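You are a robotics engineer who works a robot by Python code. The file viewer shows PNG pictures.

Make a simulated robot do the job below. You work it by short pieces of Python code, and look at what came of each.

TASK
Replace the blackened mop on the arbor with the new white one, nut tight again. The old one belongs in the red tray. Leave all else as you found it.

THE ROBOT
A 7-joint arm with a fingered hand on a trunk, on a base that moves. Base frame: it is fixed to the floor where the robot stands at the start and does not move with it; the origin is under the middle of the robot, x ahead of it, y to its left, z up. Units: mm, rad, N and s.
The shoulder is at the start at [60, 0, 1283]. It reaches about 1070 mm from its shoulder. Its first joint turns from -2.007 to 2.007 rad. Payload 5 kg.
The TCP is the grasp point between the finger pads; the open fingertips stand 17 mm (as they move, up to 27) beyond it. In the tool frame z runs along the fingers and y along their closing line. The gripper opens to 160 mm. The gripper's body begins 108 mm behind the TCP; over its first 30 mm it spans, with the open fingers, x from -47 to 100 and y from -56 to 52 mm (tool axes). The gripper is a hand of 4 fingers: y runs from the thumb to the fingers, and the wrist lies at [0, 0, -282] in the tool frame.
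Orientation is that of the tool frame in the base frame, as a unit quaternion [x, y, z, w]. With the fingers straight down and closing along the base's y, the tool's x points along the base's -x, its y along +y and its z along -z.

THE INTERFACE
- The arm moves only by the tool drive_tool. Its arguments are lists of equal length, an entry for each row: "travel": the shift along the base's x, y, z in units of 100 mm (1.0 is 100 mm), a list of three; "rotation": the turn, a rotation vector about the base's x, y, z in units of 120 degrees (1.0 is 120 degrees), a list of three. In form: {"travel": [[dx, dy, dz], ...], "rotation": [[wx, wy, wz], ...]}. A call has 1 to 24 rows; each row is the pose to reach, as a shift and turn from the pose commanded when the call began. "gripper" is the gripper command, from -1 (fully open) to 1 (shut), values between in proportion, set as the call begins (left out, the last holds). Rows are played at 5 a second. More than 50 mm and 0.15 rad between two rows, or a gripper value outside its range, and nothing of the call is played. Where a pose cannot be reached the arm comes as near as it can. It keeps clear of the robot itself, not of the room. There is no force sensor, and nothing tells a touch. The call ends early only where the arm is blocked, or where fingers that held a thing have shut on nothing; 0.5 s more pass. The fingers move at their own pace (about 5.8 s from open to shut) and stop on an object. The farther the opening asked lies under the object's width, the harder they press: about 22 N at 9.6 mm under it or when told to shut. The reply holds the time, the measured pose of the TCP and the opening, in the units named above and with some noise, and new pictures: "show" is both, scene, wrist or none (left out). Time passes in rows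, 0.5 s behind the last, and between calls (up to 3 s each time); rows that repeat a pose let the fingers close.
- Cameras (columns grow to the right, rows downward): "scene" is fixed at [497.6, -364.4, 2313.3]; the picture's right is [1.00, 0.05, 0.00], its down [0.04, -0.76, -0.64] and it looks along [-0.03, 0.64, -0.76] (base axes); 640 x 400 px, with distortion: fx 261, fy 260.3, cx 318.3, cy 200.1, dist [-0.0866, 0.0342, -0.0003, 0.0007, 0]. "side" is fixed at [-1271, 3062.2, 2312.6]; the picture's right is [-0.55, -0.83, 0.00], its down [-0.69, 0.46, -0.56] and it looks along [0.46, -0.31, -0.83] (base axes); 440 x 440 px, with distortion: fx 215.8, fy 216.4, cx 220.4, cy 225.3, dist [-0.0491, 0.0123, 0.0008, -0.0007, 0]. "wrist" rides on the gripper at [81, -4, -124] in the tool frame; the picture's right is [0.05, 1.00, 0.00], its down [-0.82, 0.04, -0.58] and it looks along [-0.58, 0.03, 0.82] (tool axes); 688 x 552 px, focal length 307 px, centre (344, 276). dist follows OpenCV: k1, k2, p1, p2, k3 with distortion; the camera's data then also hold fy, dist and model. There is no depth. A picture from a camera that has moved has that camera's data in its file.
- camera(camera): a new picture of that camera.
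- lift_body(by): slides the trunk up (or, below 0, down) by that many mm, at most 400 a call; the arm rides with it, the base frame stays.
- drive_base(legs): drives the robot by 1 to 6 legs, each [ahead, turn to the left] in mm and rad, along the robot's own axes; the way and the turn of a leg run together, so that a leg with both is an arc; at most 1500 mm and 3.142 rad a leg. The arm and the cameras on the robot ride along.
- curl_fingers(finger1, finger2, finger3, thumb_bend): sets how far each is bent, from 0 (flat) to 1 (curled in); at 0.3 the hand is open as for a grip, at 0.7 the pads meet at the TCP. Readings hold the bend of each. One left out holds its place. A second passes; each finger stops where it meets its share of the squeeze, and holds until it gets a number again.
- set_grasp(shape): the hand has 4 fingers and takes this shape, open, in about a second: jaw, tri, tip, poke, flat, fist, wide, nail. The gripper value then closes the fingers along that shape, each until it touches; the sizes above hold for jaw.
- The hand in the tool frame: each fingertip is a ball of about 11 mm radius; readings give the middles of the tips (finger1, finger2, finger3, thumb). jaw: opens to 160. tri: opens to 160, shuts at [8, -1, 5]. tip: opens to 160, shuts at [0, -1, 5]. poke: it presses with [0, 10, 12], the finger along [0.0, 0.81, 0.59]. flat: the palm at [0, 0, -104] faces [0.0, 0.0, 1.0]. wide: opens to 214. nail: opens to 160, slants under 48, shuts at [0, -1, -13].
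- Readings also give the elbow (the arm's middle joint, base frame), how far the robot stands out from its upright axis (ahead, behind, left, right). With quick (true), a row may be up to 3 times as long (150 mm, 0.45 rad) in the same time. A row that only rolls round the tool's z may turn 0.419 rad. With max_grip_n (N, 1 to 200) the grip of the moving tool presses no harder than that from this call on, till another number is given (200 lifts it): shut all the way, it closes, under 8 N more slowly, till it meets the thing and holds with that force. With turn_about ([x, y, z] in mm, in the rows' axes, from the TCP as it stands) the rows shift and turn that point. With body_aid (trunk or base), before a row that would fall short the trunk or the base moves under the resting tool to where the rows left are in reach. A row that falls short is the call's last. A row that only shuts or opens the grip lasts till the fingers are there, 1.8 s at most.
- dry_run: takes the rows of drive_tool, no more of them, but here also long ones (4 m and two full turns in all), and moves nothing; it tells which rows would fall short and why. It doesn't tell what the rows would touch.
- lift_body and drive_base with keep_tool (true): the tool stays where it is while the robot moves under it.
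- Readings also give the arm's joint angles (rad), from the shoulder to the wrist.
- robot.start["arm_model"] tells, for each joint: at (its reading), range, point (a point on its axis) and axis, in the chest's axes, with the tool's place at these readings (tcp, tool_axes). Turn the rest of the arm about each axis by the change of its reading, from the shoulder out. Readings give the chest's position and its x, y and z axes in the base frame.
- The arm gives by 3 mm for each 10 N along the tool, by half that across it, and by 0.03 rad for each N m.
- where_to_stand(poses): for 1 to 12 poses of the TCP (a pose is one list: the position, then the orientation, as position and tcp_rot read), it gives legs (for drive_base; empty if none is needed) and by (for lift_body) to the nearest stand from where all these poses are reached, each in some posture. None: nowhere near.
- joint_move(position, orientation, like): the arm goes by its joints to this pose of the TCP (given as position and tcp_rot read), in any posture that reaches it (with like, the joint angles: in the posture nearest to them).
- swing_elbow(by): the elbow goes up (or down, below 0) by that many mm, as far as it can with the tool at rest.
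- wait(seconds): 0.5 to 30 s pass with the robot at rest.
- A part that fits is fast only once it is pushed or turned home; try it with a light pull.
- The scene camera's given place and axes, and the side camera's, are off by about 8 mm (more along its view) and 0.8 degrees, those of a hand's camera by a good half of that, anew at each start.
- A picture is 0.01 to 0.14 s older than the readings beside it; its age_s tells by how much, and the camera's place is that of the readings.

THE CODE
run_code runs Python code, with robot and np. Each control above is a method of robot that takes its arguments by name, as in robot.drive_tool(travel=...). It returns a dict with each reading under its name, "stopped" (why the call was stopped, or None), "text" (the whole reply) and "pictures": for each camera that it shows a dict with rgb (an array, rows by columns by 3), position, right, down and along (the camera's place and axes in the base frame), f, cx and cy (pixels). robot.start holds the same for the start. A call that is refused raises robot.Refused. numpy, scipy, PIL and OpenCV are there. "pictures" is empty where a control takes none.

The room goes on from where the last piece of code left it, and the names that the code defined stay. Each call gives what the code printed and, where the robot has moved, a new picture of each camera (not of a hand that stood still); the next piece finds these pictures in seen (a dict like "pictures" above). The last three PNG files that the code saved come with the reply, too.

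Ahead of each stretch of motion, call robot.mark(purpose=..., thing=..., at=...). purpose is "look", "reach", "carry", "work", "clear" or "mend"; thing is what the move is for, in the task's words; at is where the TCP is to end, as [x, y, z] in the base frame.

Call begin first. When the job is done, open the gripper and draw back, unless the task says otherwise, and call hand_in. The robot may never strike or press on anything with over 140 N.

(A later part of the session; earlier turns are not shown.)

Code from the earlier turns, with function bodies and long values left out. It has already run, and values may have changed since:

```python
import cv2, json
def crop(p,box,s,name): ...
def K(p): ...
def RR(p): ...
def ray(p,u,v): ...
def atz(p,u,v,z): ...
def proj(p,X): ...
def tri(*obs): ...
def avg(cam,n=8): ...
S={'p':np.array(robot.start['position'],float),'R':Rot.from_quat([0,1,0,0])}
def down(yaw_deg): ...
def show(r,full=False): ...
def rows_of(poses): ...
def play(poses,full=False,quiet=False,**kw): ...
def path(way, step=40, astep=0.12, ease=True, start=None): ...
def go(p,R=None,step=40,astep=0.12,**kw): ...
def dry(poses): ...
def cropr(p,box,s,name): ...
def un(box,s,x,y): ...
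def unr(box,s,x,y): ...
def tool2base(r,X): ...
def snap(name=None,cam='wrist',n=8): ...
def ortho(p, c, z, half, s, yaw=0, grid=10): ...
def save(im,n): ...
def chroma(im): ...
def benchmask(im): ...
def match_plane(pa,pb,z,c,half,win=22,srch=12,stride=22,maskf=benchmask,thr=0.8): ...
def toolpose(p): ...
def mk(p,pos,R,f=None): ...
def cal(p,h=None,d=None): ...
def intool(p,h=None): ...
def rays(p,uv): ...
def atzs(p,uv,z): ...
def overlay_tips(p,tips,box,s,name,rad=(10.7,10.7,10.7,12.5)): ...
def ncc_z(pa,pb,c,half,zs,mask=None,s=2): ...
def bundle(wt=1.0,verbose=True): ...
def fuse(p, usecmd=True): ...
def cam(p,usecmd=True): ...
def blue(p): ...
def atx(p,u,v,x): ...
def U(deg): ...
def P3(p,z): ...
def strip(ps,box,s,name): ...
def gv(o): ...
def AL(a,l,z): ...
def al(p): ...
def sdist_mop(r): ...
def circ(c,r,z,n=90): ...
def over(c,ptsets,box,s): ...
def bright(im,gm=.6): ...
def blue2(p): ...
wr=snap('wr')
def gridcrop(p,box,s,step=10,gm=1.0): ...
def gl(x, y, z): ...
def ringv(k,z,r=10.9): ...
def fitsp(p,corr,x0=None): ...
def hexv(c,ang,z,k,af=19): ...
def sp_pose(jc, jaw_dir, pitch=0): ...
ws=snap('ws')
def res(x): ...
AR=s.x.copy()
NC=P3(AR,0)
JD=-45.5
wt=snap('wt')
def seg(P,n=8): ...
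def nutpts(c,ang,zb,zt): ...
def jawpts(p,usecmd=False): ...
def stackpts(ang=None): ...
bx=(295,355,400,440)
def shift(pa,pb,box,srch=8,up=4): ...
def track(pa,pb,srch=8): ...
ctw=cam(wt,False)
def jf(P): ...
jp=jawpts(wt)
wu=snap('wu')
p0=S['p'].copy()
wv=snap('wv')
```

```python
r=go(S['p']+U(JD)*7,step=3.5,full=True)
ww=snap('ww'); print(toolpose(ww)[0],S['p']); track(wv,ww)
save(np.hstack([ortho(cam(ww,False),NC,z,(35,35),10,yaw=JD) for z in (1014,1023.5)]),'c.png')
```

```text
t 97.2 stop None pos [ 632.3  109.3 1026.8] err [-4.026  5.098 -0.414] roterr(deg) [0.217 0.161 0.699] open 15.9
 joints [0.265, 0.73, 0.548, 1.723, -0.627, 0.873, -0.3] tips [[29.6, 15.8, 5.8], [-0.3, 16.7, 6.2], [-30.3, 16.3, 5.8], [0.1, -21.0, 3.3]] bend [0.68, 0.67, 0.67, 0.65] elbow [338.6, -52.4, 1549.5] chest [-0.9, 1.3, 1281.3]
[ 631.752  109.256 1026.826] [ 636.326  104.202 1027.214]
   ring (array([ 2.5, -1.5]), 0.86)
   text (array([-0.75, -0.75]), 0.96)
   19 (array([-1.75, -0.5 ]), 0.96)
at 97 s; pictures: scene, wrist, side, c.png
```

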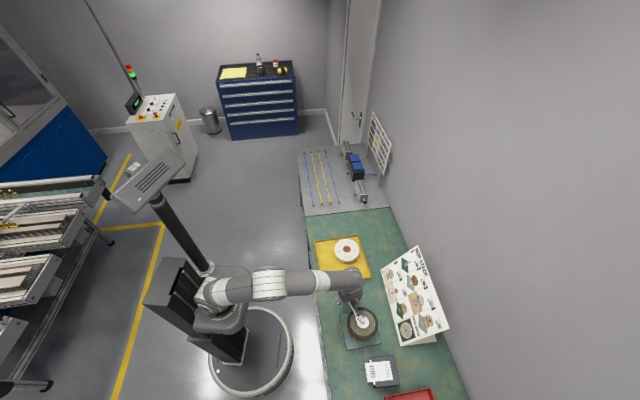

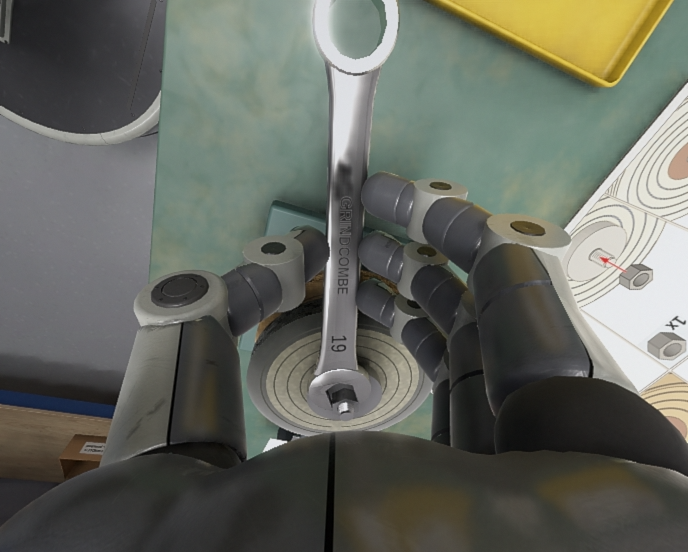

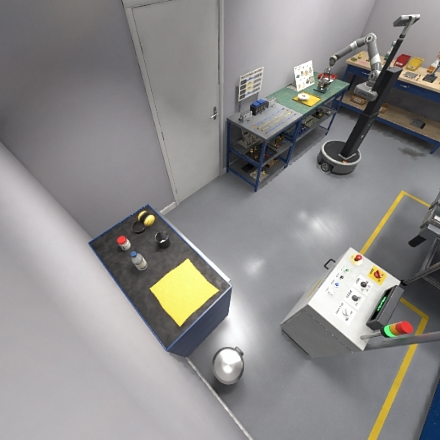

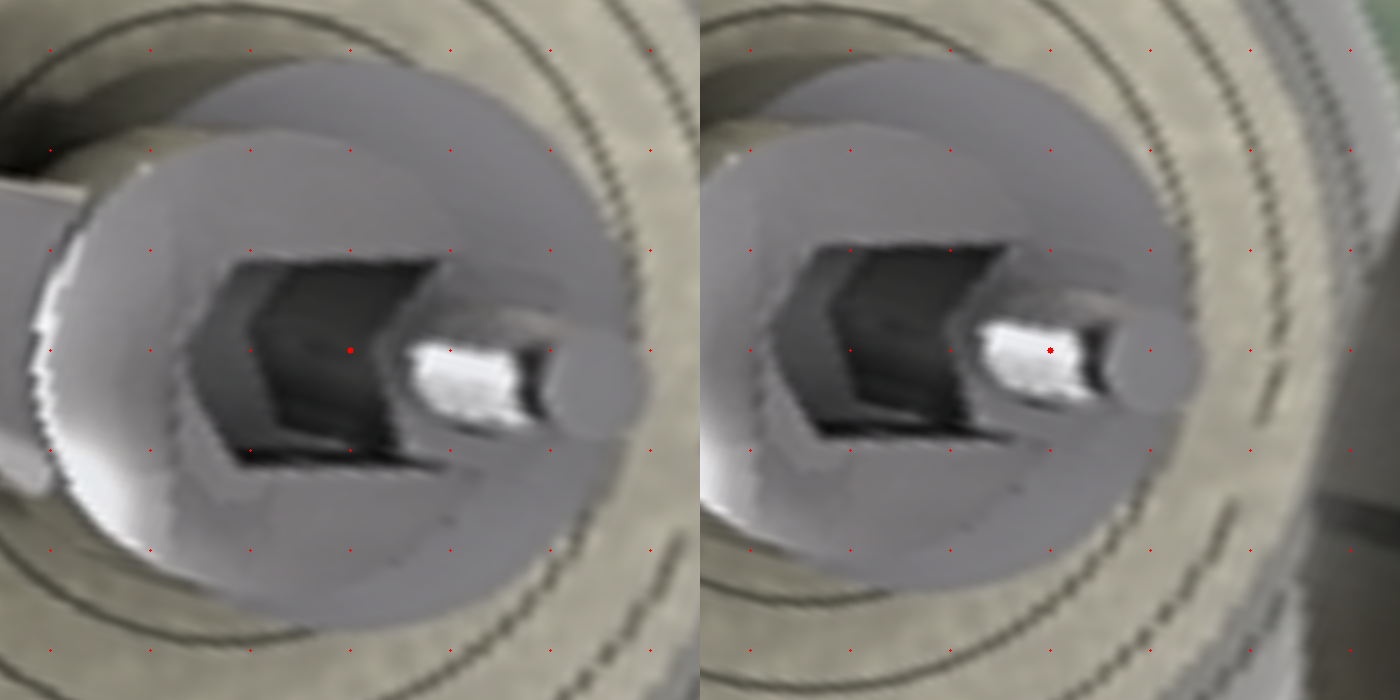

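```python
r=go(S['p']-U(JD)*12,step=4,full=True)
wx=snap('wx'); print(toolpose(wx)[0],S['p']); track(wv,wx)
save(np.vstack([np.hstack([bright(ortho(cam(p,False),NC-U(JD)*3,1023.5,(25,18),15,yaw=JD),.7) for p in ps]) for ps in ((wt,wu),(ww,wx))]),'a.png')
def enh(im):
    g_=cv2.cvtColor(im,cv2.COLOR_RGB2GRAY).astype(np.float32); return np.clip(128+6*(g_-cv2.GaussianBlur(g_,(0,0),12)),0,255).astype(np.uint8)
save(np.hstack([enh(ortho(cam(p,False),NC,1004.3,80,5,yaw=JD,grid=0)) for p in (wt,wx)]),'b.png')
save(np.vstack([gridcrop(p,(245,280,445,440),5,gm=.7) for p in (wt,wx)]),'c.png')
```

```text
t 98.5 stop None pos [ 629.6  110.6 1027.3] err [ 1.685 -2.161  0.086] roterr(deg) [-0.208 -0.099  0.323] open 10.4
 joints [0.257, 0.717, 0.543, 1.744, -0.628, 0.857, -0.278] tips [[29.5, 7.4, 3.1], [0.3, 10.3, 3.5], [-30.5, 7.1, 1.3], [0.3, -8.1, -1.2]] bend [0.71, 0.71, 0.72, 0.69] elbow [336.9, -53.6, 1551.3] chest [-0.5, -0.5, 1282.1]
[ 628.824  112.919 1026.497] [ 627.915  112.761 1027.214]
   ring (array([-8.  ,  0.25]), 0.09)
   text (array([ 4.5, -4. ]), 0.17)
   19 (array([-1.25,  3.  ]), 0.22)
at 99 s; pictures: scene, wrist, side, a.png, b.png, c.png
```

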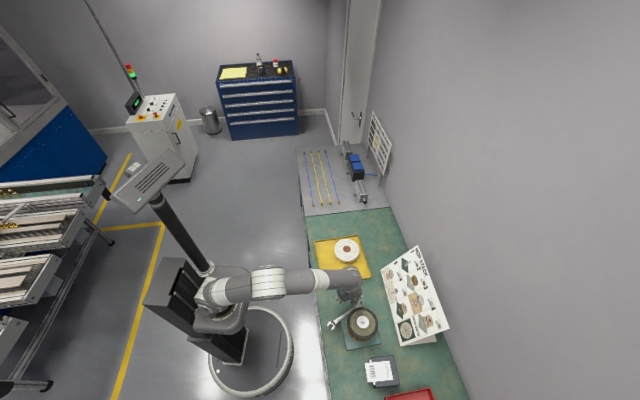

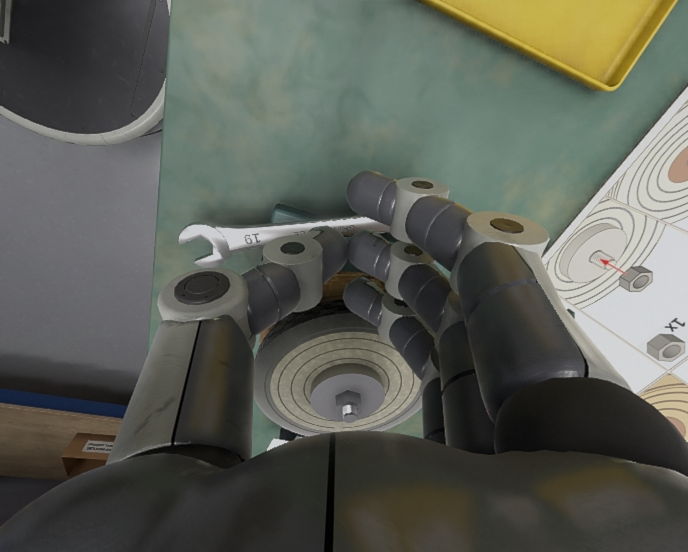

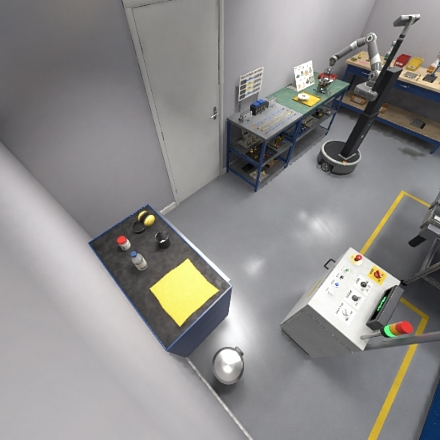

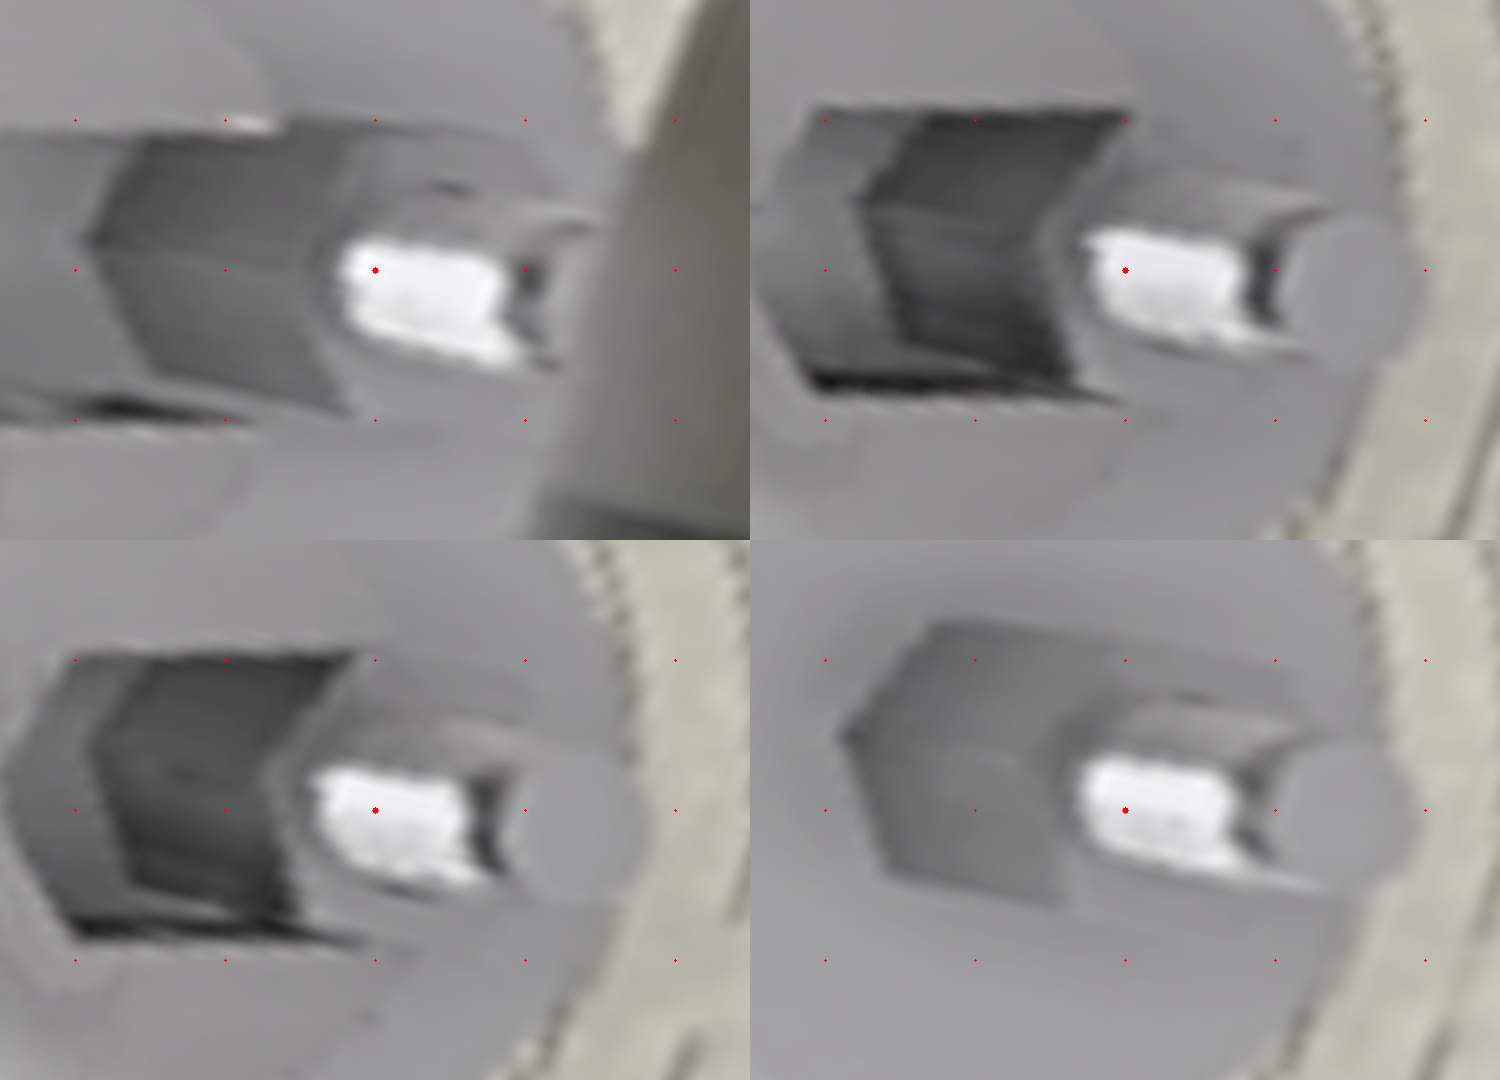

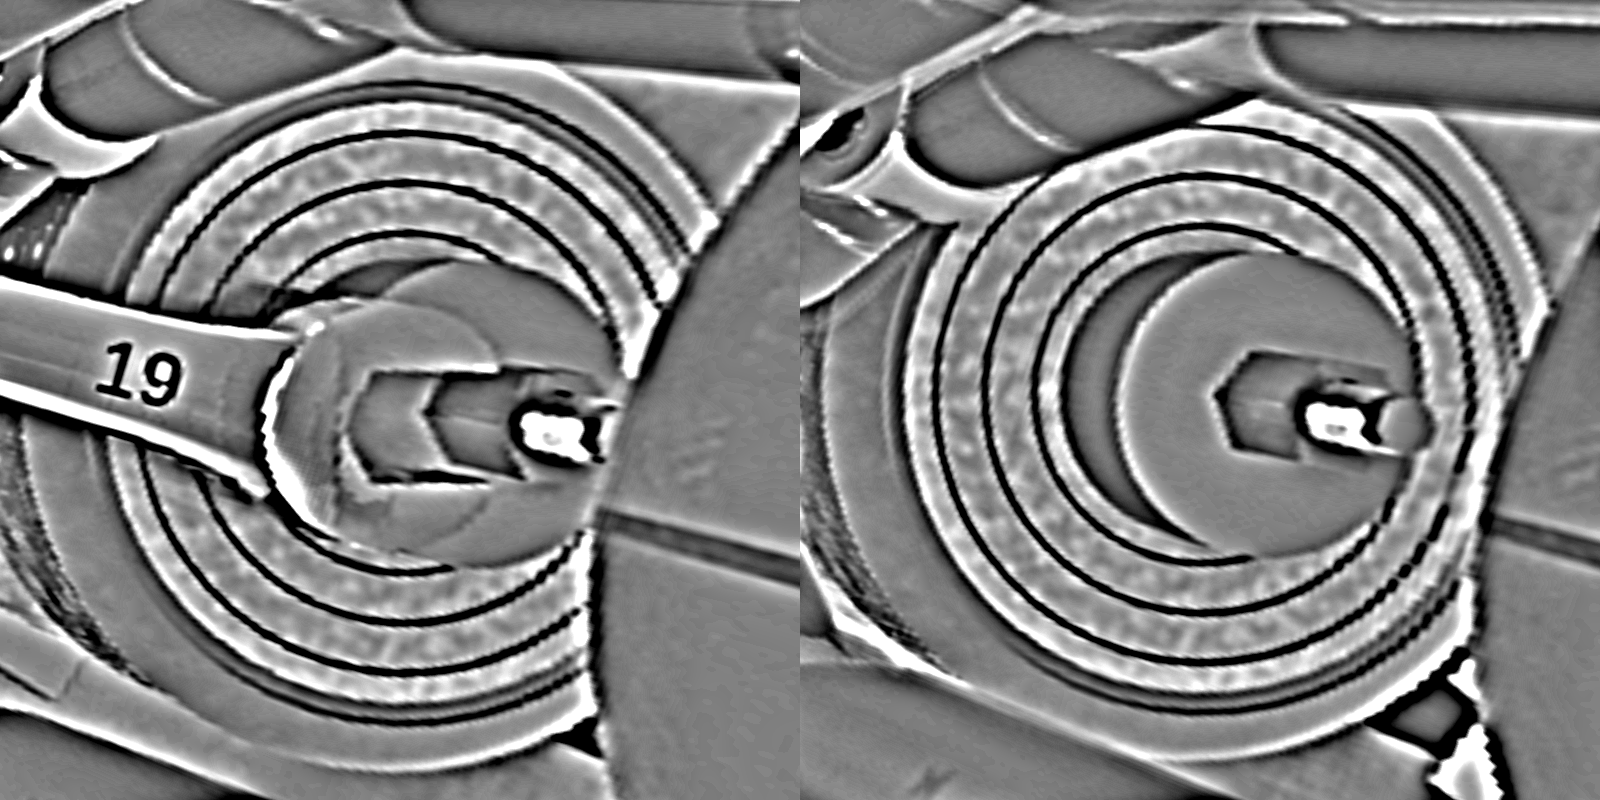

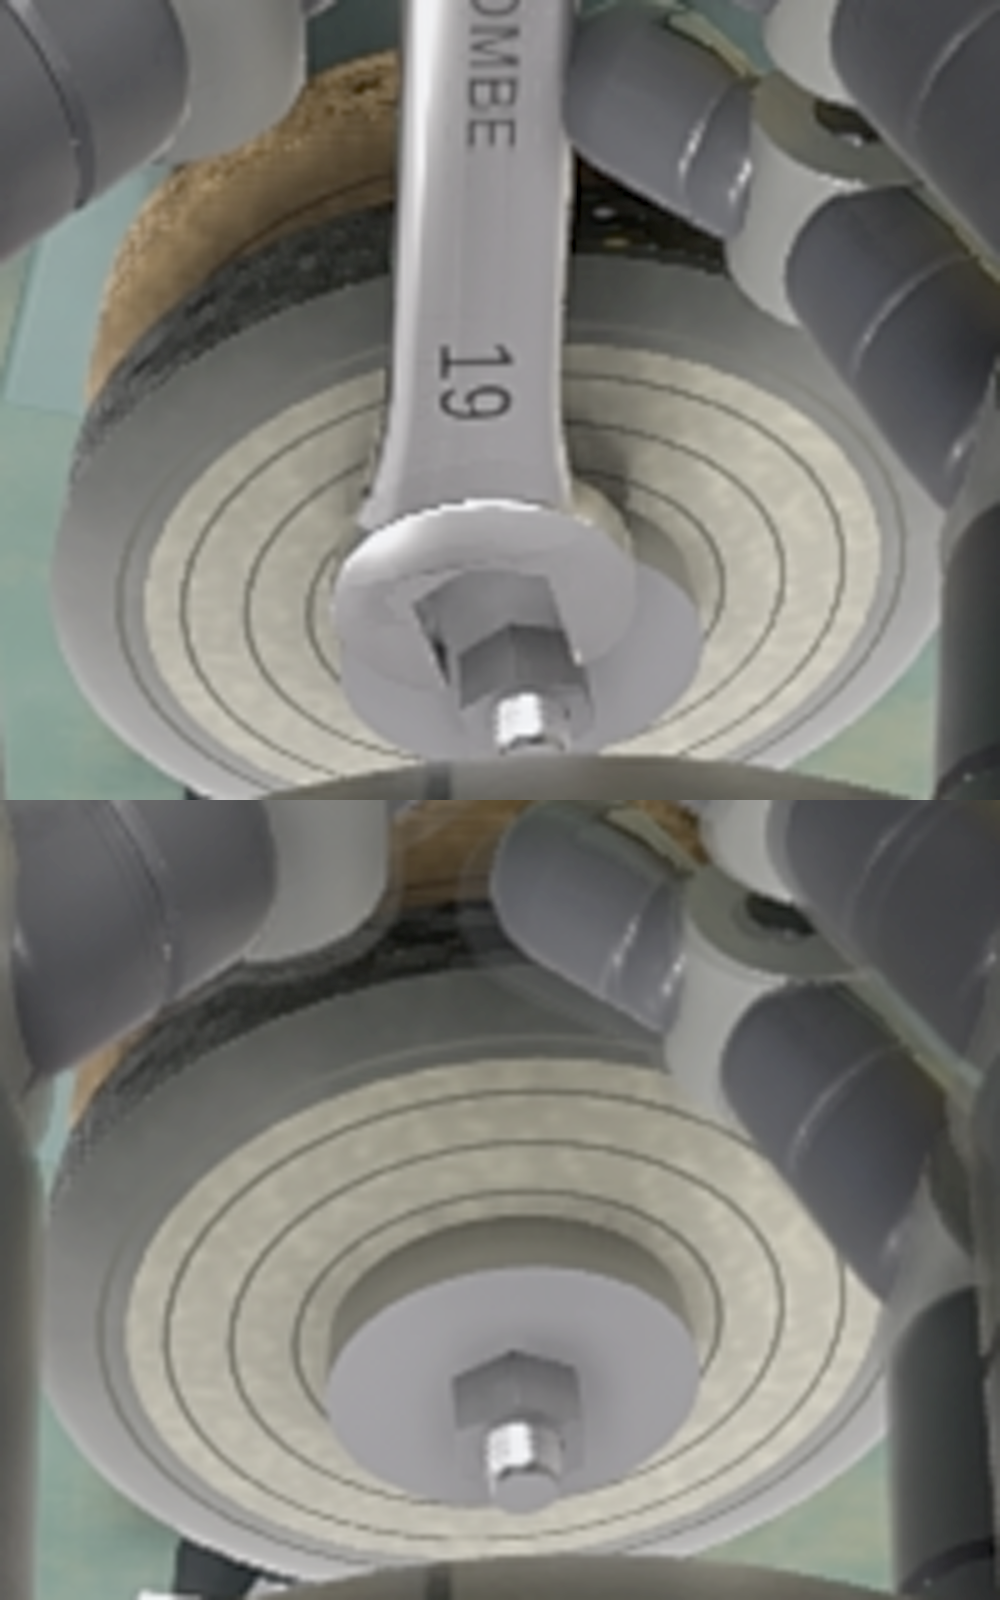

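```python
robot.mark(purpose='reach',thing='nut',at=[NC[0],NC[1],1014])
go([660,60,1085],down(-75),step=35,astep=.148,gripper=-1)
robot.set_grasp(shape='nail')
wy=snap('wy')
r=play(path([(P3(NC,1075),down(-170)),(P3(NC,1052),down(-236))],astep=.148),gripper=gv(32),full=True)
wz=snap('wz')
r=go(P3(NC,1036),step=8,full=True)
n0=snap('n0')
print(toolpose(wz)[0],toolpose(n0)[0])
save(np.hstack([over(cam(p,False),stackpts(4),(280,170,410,300),6) for p in (wz,n0)]),'a.png')
save(wy['rgb'],'b.png')
save(np.hstack([bright(ortho(cam(n0,False),NC,z,(35,35),10),.8) for z in (1014,1023.5)]),'c.png')
```

```text
t 100.2 stop None pos [ 659.4   60.5 1083.8] err [-0.6  0.5 -1.2] roterr(deg) [-0.021  0.161  0.366] open 159.9
t 105.5 stop None pos [ 698.9    0.6 1050.6] err [ 0.079  0.084 -1.4  ] roterr(deg) [0.161 0.304 0.051] open 32.7
 joints [-0.108, 0.78, -0.168, 1.422, -0.155, 1.121, 2.147] tips [[30.3, 122.7, -14.8], [-0.4, 26.4, -11.7], [-29.9, 124.2, -14.3], [0.4, -28.4, -13.6]] bend [0.02, 0.67, 0.01, 0.52] elbow [360.3, 23.8, 1530.8] chest [-0.2, 1.0, 1283.8]
t 106.5 stop None pos [ 697.7    0.8 1036.4] err [-1.121  0.284  0.4  ] roterr(deg) [0.263 0.25  0.205] open 32.7
 joints [-0.108, 0.799, -0.164, 1.431, -0.141, 1.087, 2.15] tips [[30.3, 122.7, -14.8], [-0.4, 26.4, -11.7], [-29.9, 124.2, -14.3], [0.4, -28.4, -13.6]] bend [0.02, 0.67, 0.01, 0.52] elbow [362.3, 25.7, 1522.2] chest [-0.2, 0.9, 1283.8]
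[ 700.797    1.412 1052.104] [ 699.683   -0.088 1036.697]
at 107 s; pictures: scene, wrist, side, a.png, b.png, c.png
```

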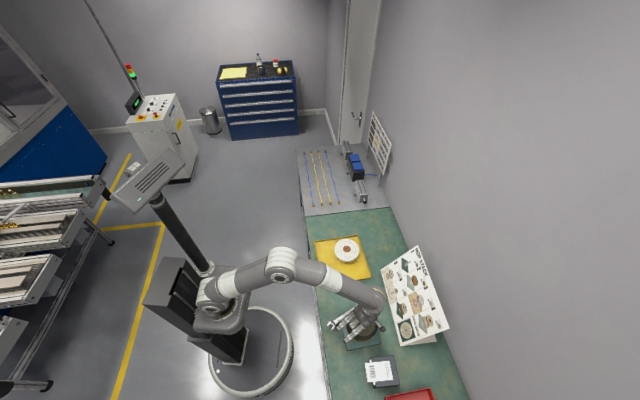

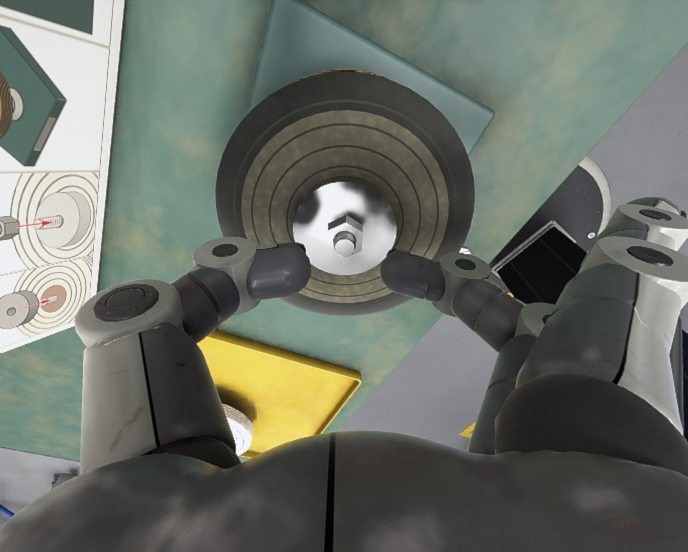

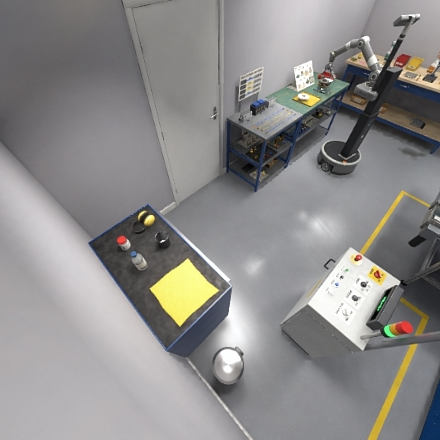

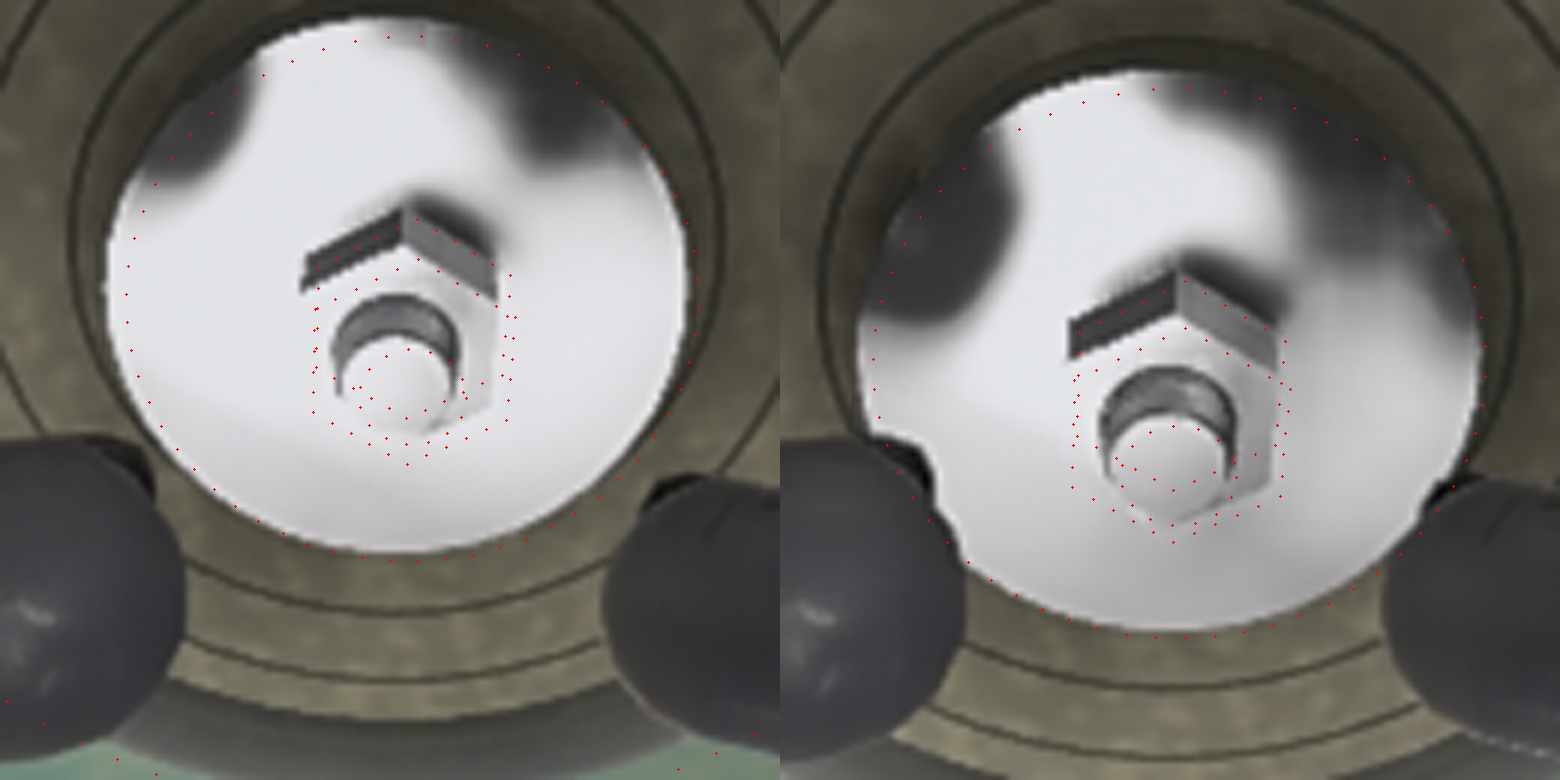

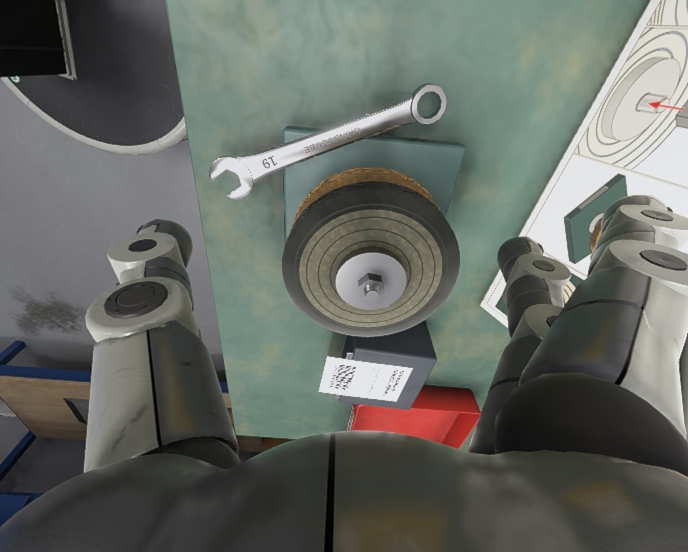

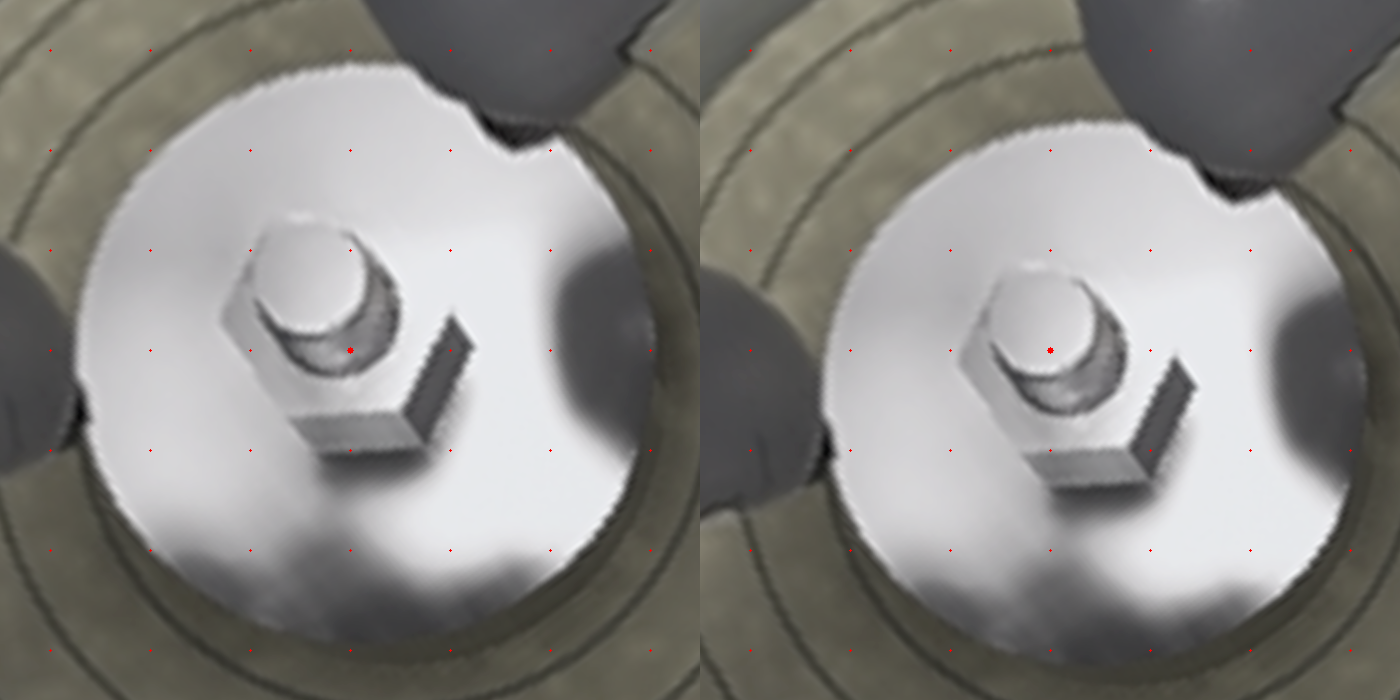

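```python
for p in (wz,n0):
    print([atz(cam(p,u_),*un((280,170),6,*( (398,386) if p is wz else (1168-780,470))),1030.5) for u_ in (False,True)])
NC=np.array([700.0,0.1,0]); PY=-0.6
def npose(yaw,z,c=None): 
    R=down(yaw); return P3(NC if c is None else c,z)-R.apply([0,PY,0]),R
def roll(y0,y1,z0,z1=None,dstep=22,ease=True):
    z1=z0 if z1 is None else z1
    n=int(np.ceil(abs(y1-y0)/dstep)); w=np.ones(n+1); w[0]=w[-1]=.5; f=np.cumsum(w)/w.sum()
    return [npose(y0+(y1-y0)*a,z0+(z1-z0)*a) for a in f]
r=play(path([npose(-238,1014)],step=7),gripper=gv(29),full=True)
n1=snap('n1',n=3)
r=play([npose(-238,1014)]*6,gripper=1.0,full=True)
n2=snap('n2',n=3)
robot.mark(purpose='work',thing='nut',at=[NC[0],NC[1],1014])
r=play(roll(-238,-178,1014,dstep=6),full=True)
n3=snap('n3',n=3)
strip([n1,n2,n3],(280,190,410,320),4,'a.png')
```

```text
[array([ 700.793,    0.16 , 1030.5  ]), array([ 700.237,    0.028, 1030.5  ])]
[array([ 700.119,    0.329, 1030.5  ]), array([ 700.289,    0.268, 1030.5  ])]
t 108.0 stop None pos [ 700.2    1.6 1015.6] err [0.709 1.818 1.6  ] roterr(deg) [0.066 0.356 0.258] open 28.5
 joints [-0.099, 0.833, -0.152, 1.426, -0.136, 1.052, 2.203] tips [[30.3, 122.7, -14.8], [-0.4, 24.6, -12.1], [-29.9, 122.7, -12.0], [0.0, -27.0, -13.6]] bend [0.02, 0.68, 0.03, 0.53] elbow [374.5, 27.0, 1514.9] chest [0.8, 0.3, 1281.1]
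t 110.2 stop None pos [ 698.6    0.5 1016.1] err [-0.891  0.718  2.1  ] roterr(deg) [0.066 0.356 0.358] open 10.7
 joints [-0.098, 0.829, -0.152, 1.429, -0.136, 1.051, 2.201] tips [[30.0, 97.2, 4.6], [0.3, 15.8, -11.5], [-30.0, 106.1, -0.1], [-0.3, -19.2, -13.9]] bend [0.25, 0.72, 0.16, 0.57] elbow [369.7, 26.0, 1515.3] chest [0.5, 0.2, 1281.1]
t 112.7 stop None pos [ 699.4   -0.9 1016.3] err [-0.621 -0.4    2.3  ] roterr(deg) [ 0.004 -0.229  0.062] open 10.7
 joints [0.059, 0.824, 0.087, 1.435, -0.363, 1.035, 1.311] tips [[30.1, 94.1, 4.3], [0.3, 15.8, -11.5], [-30.1, 102.5, 2.2], [-0.3, -19.2, -13.9]] bend [0.27, 0.72, 0.18, 0.57] elbow [370.0, -17.3, 1516.5] chest [-1.0, -1.1, 1282.2]
at 113 s; pictures: scene, wrist, side, a.png
```

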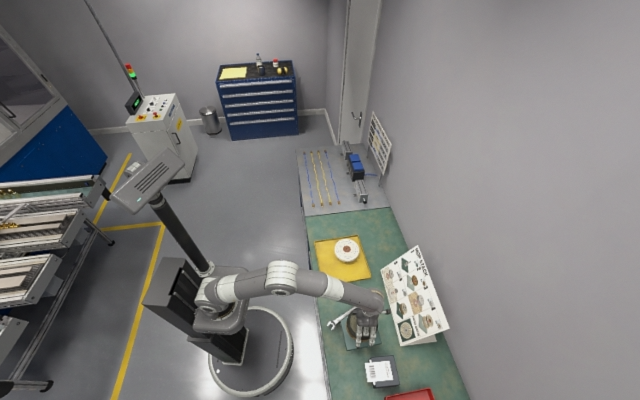

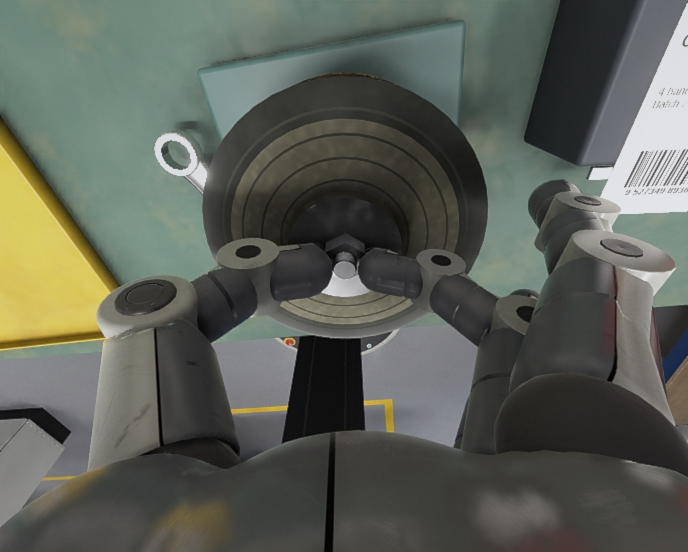

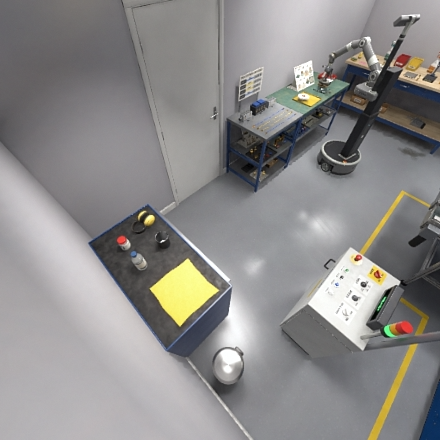

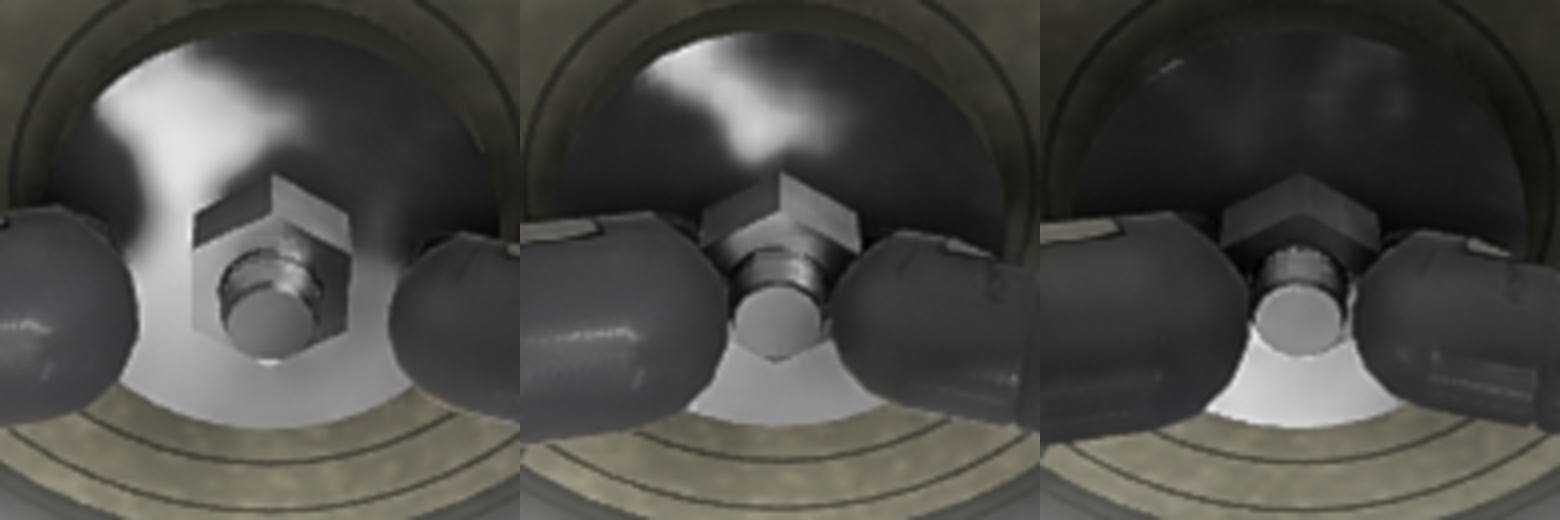

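```python
r=play(roll(-178,80,1014.3,1015.5,dstep=18),full=True)
n4=snap('n4',n=3)
def stripb(ps,box,s,name,gm=.65): save(bright(np.hstack([cv2.resize(p['rgb'][box[1]:box[3],box[0]:box[2]],None,fx=s,fy=s,interpolation=cv2.INTER_CUBIC) for p in ps]),gm),name)
stripb([n2,n3,n4],(305,190,385,305),6,'a.png')
```

```text
t 116.2 stop None pos [ 698.1   -0.1 1018.4] err [-1.309 -0.304  2.9  ] roterr(deg) [ 0.074 -0.088  0.345] open 10.5
 joints [0.504, 0.991, 0.815, 1.438, -1.119, 1.232, -2.834] tips [[30.1, 94.1, 4.3], [-0.1, 15.1, -12.2], [-30.1, 102.5, 2.2], [-0.3, -19.2, -13.9]] bend [0.27, 0.72, 0.18, 0.58] elbow [371.0, -138.5, 1472.8] chest [-0.8, -0.9, 1282.6]
at 116 s; pictures: scene, wrist, side, a.png
```

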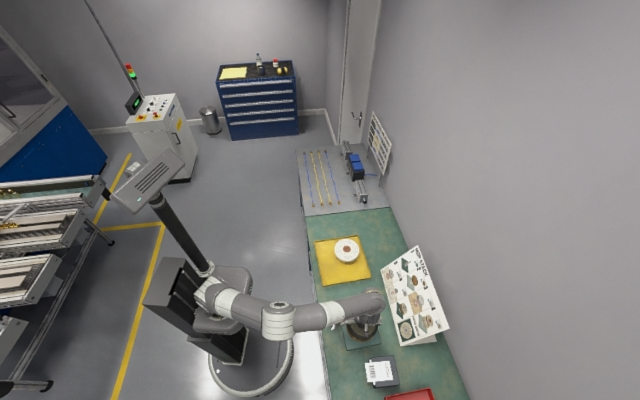

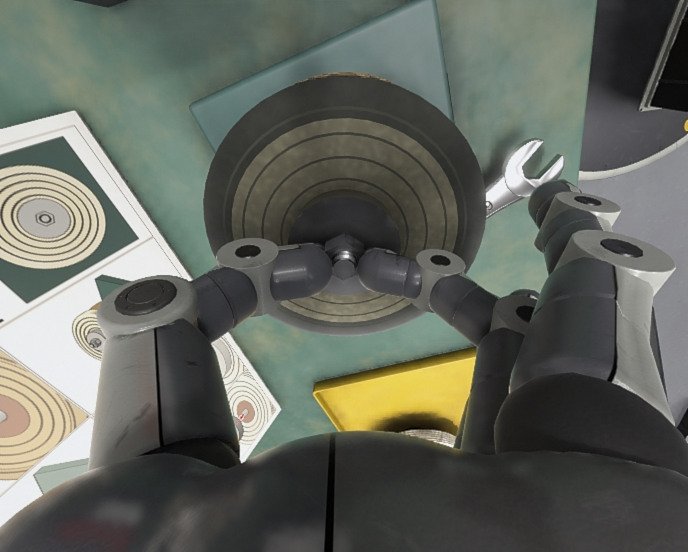

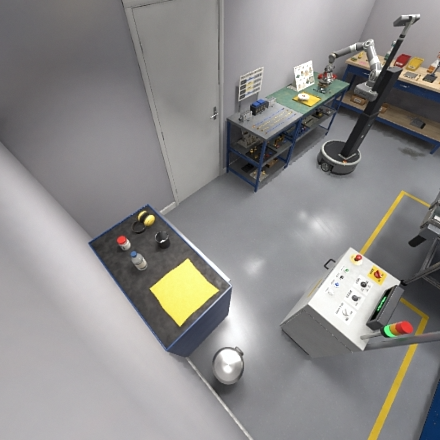

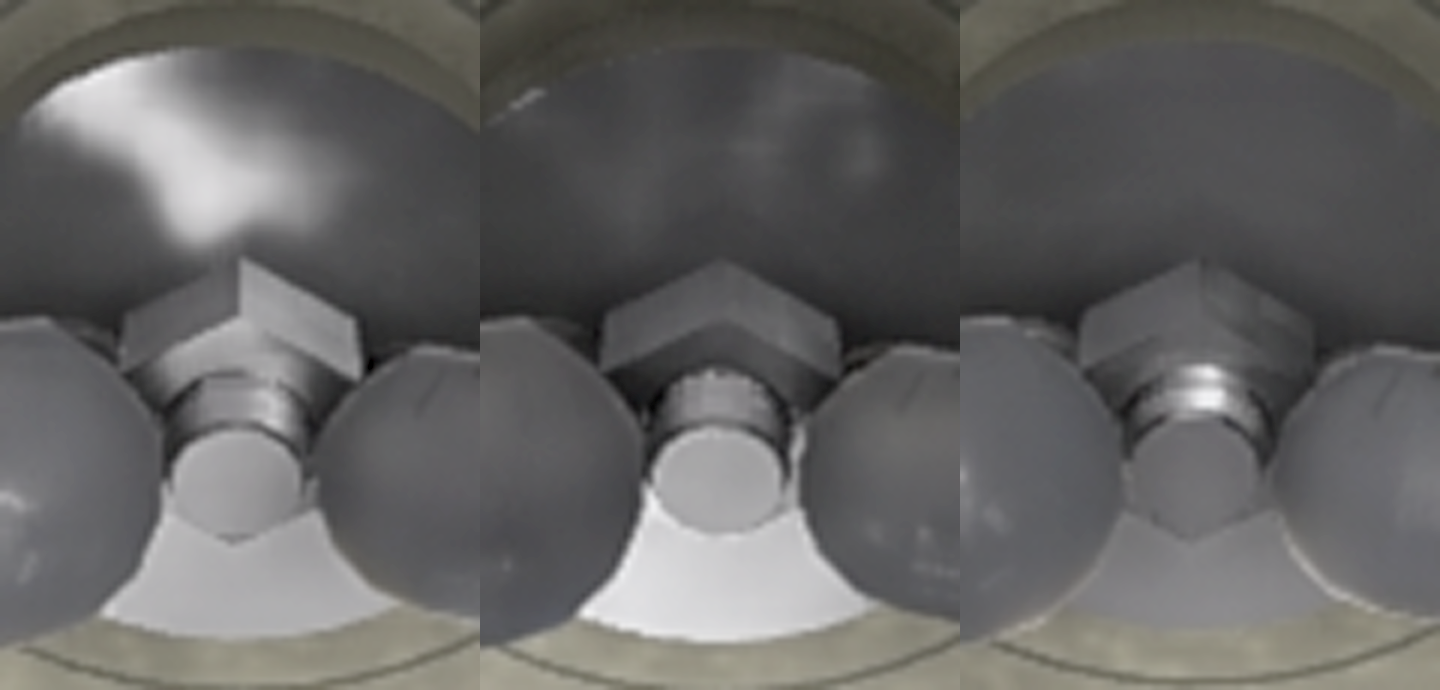

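```python
PITCH=1.75; turned=318.0; ZN0=1015.5
def zn(t): return ZN0+PITCH*t/360
def unscrew(pull=0):
    global turned
    z=zn(turned)
    r=play([(S['p'],S['R'])]+roll(80,-280,z,dstep=23),gripper=gv(25),quiet=True)
    if r['stopped']: return None
    a=snap(n=3)
    r=play([(S['p'],S['R'])]+roll(-280,80,z,zn(turned+360)+pull,dstep=22),gripper=1.0)
    if r['stopped']: return None
    turned+=360; print('  turned',turned,r['fingertips'][1],r['fingertips'][3],r['joint angles'][-1])
    return a,snap('u%d'%turned,n=3)
L=[]
for i in range(2):
    o=unscrew()
    if o is None: break
    L+=list(o)
stripb(L,(305,190,385,305),5,'a.png')
```

```text
t 126.0 stop None pos [ 699.4    0.  1020.1] err [-0.009 -0.204  1.304] roterr(deg) [0.249 0.06  0.755] open 10.3
  turned 678.0 [0.9, 15.6, -12.6] [-0.5, -18.9, -14.2] -2.843
t 135.8 stop None pos [ 699.6   -0.2 1023.3] err [ 0.191 -0.404  2.754] roterr(deg) [-0.088 -0.074  0.432] open 12.6
  turned 1038.0 [-0.2, 16.2, -11.7] [0.6, -19.1, -13.3] -2.843
at 136 s; pictures: scene, wrist, side, a.png
```

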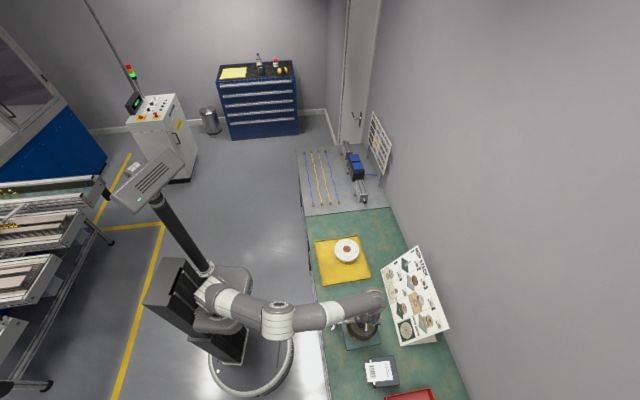

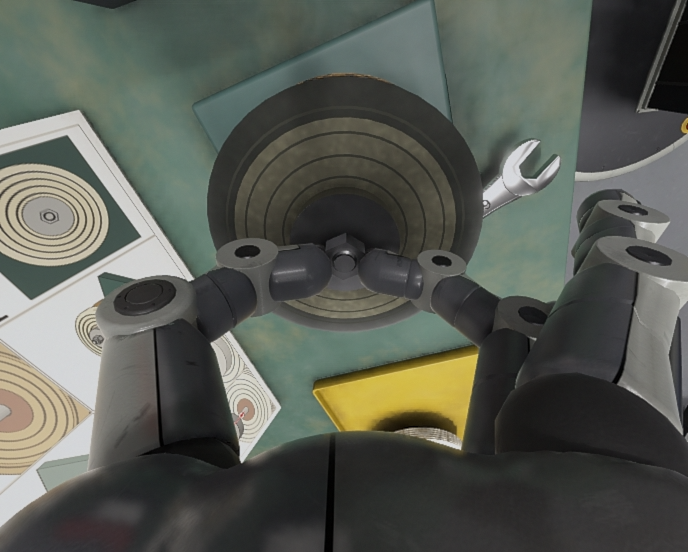

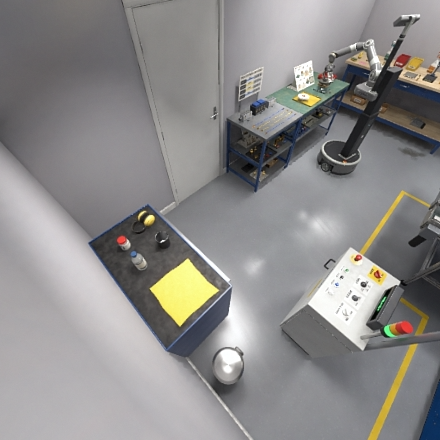

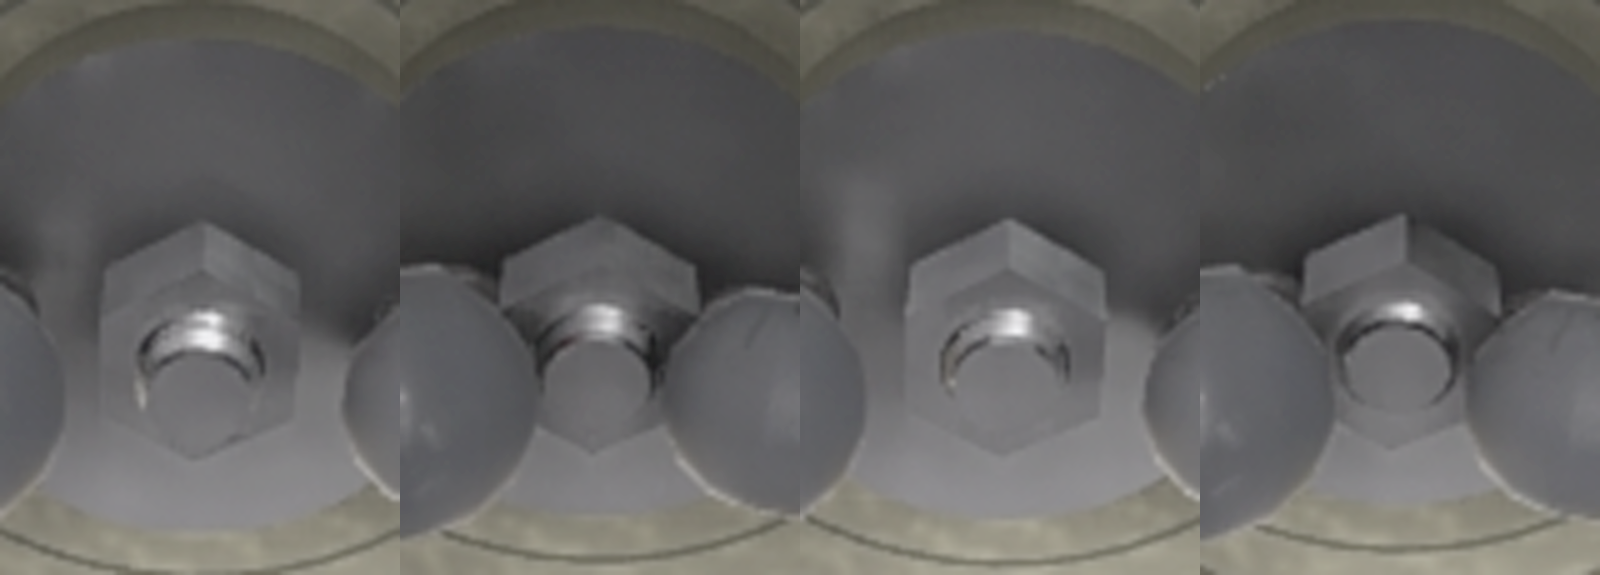

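```python
def nb(t): return 1014+PITCH*t/360
def zn(t): return max(1015.5,nb(t)-4.5)
def unscrew(pull=2.5,y0=-280):
    global turned
    z=zn(turned)
    r=play([(S['p'],S['R'])]+roll(80,y0,S['p'][2],dstep=23)+[npose(y0,z)],gripper=gv(26),quiet=True)
    if r['stopped']: return None
    a=snap('o%d'%turned,n=3)
    r=play([(S['p'],S['R'])]+roll(y0,80,z,z+PITCH,dstep=22)+[npose(80,z+PITCH+pull)],gripper=1.0)
    if r['stopped']: return None
    turned+=80-y0; print('  turned',turned,r['fingertips'],r['joint angles'][-1])
    return a,snap('u%d'%turned,n=3)
o=unscrew()
stripb(L[2:]+list(o),(305,190,385,305),5,'a.png')
```

```text
t 146.1 stop None pos [ 700.4    0.6 1021. ] err [0.991 0.396 1.25 ] roterr(deg) [0.088 0.074 0.022] open 12.8
  turned 1398.0 [[29.7, 104.7, 1.2], [0.3, 15.9, -11.7], [-29.4, 94.8, 4.2], [-0.3, -19.8, -15.1]] -2.834
at 146 s; pictures: scene, wrist, side, a.png
```

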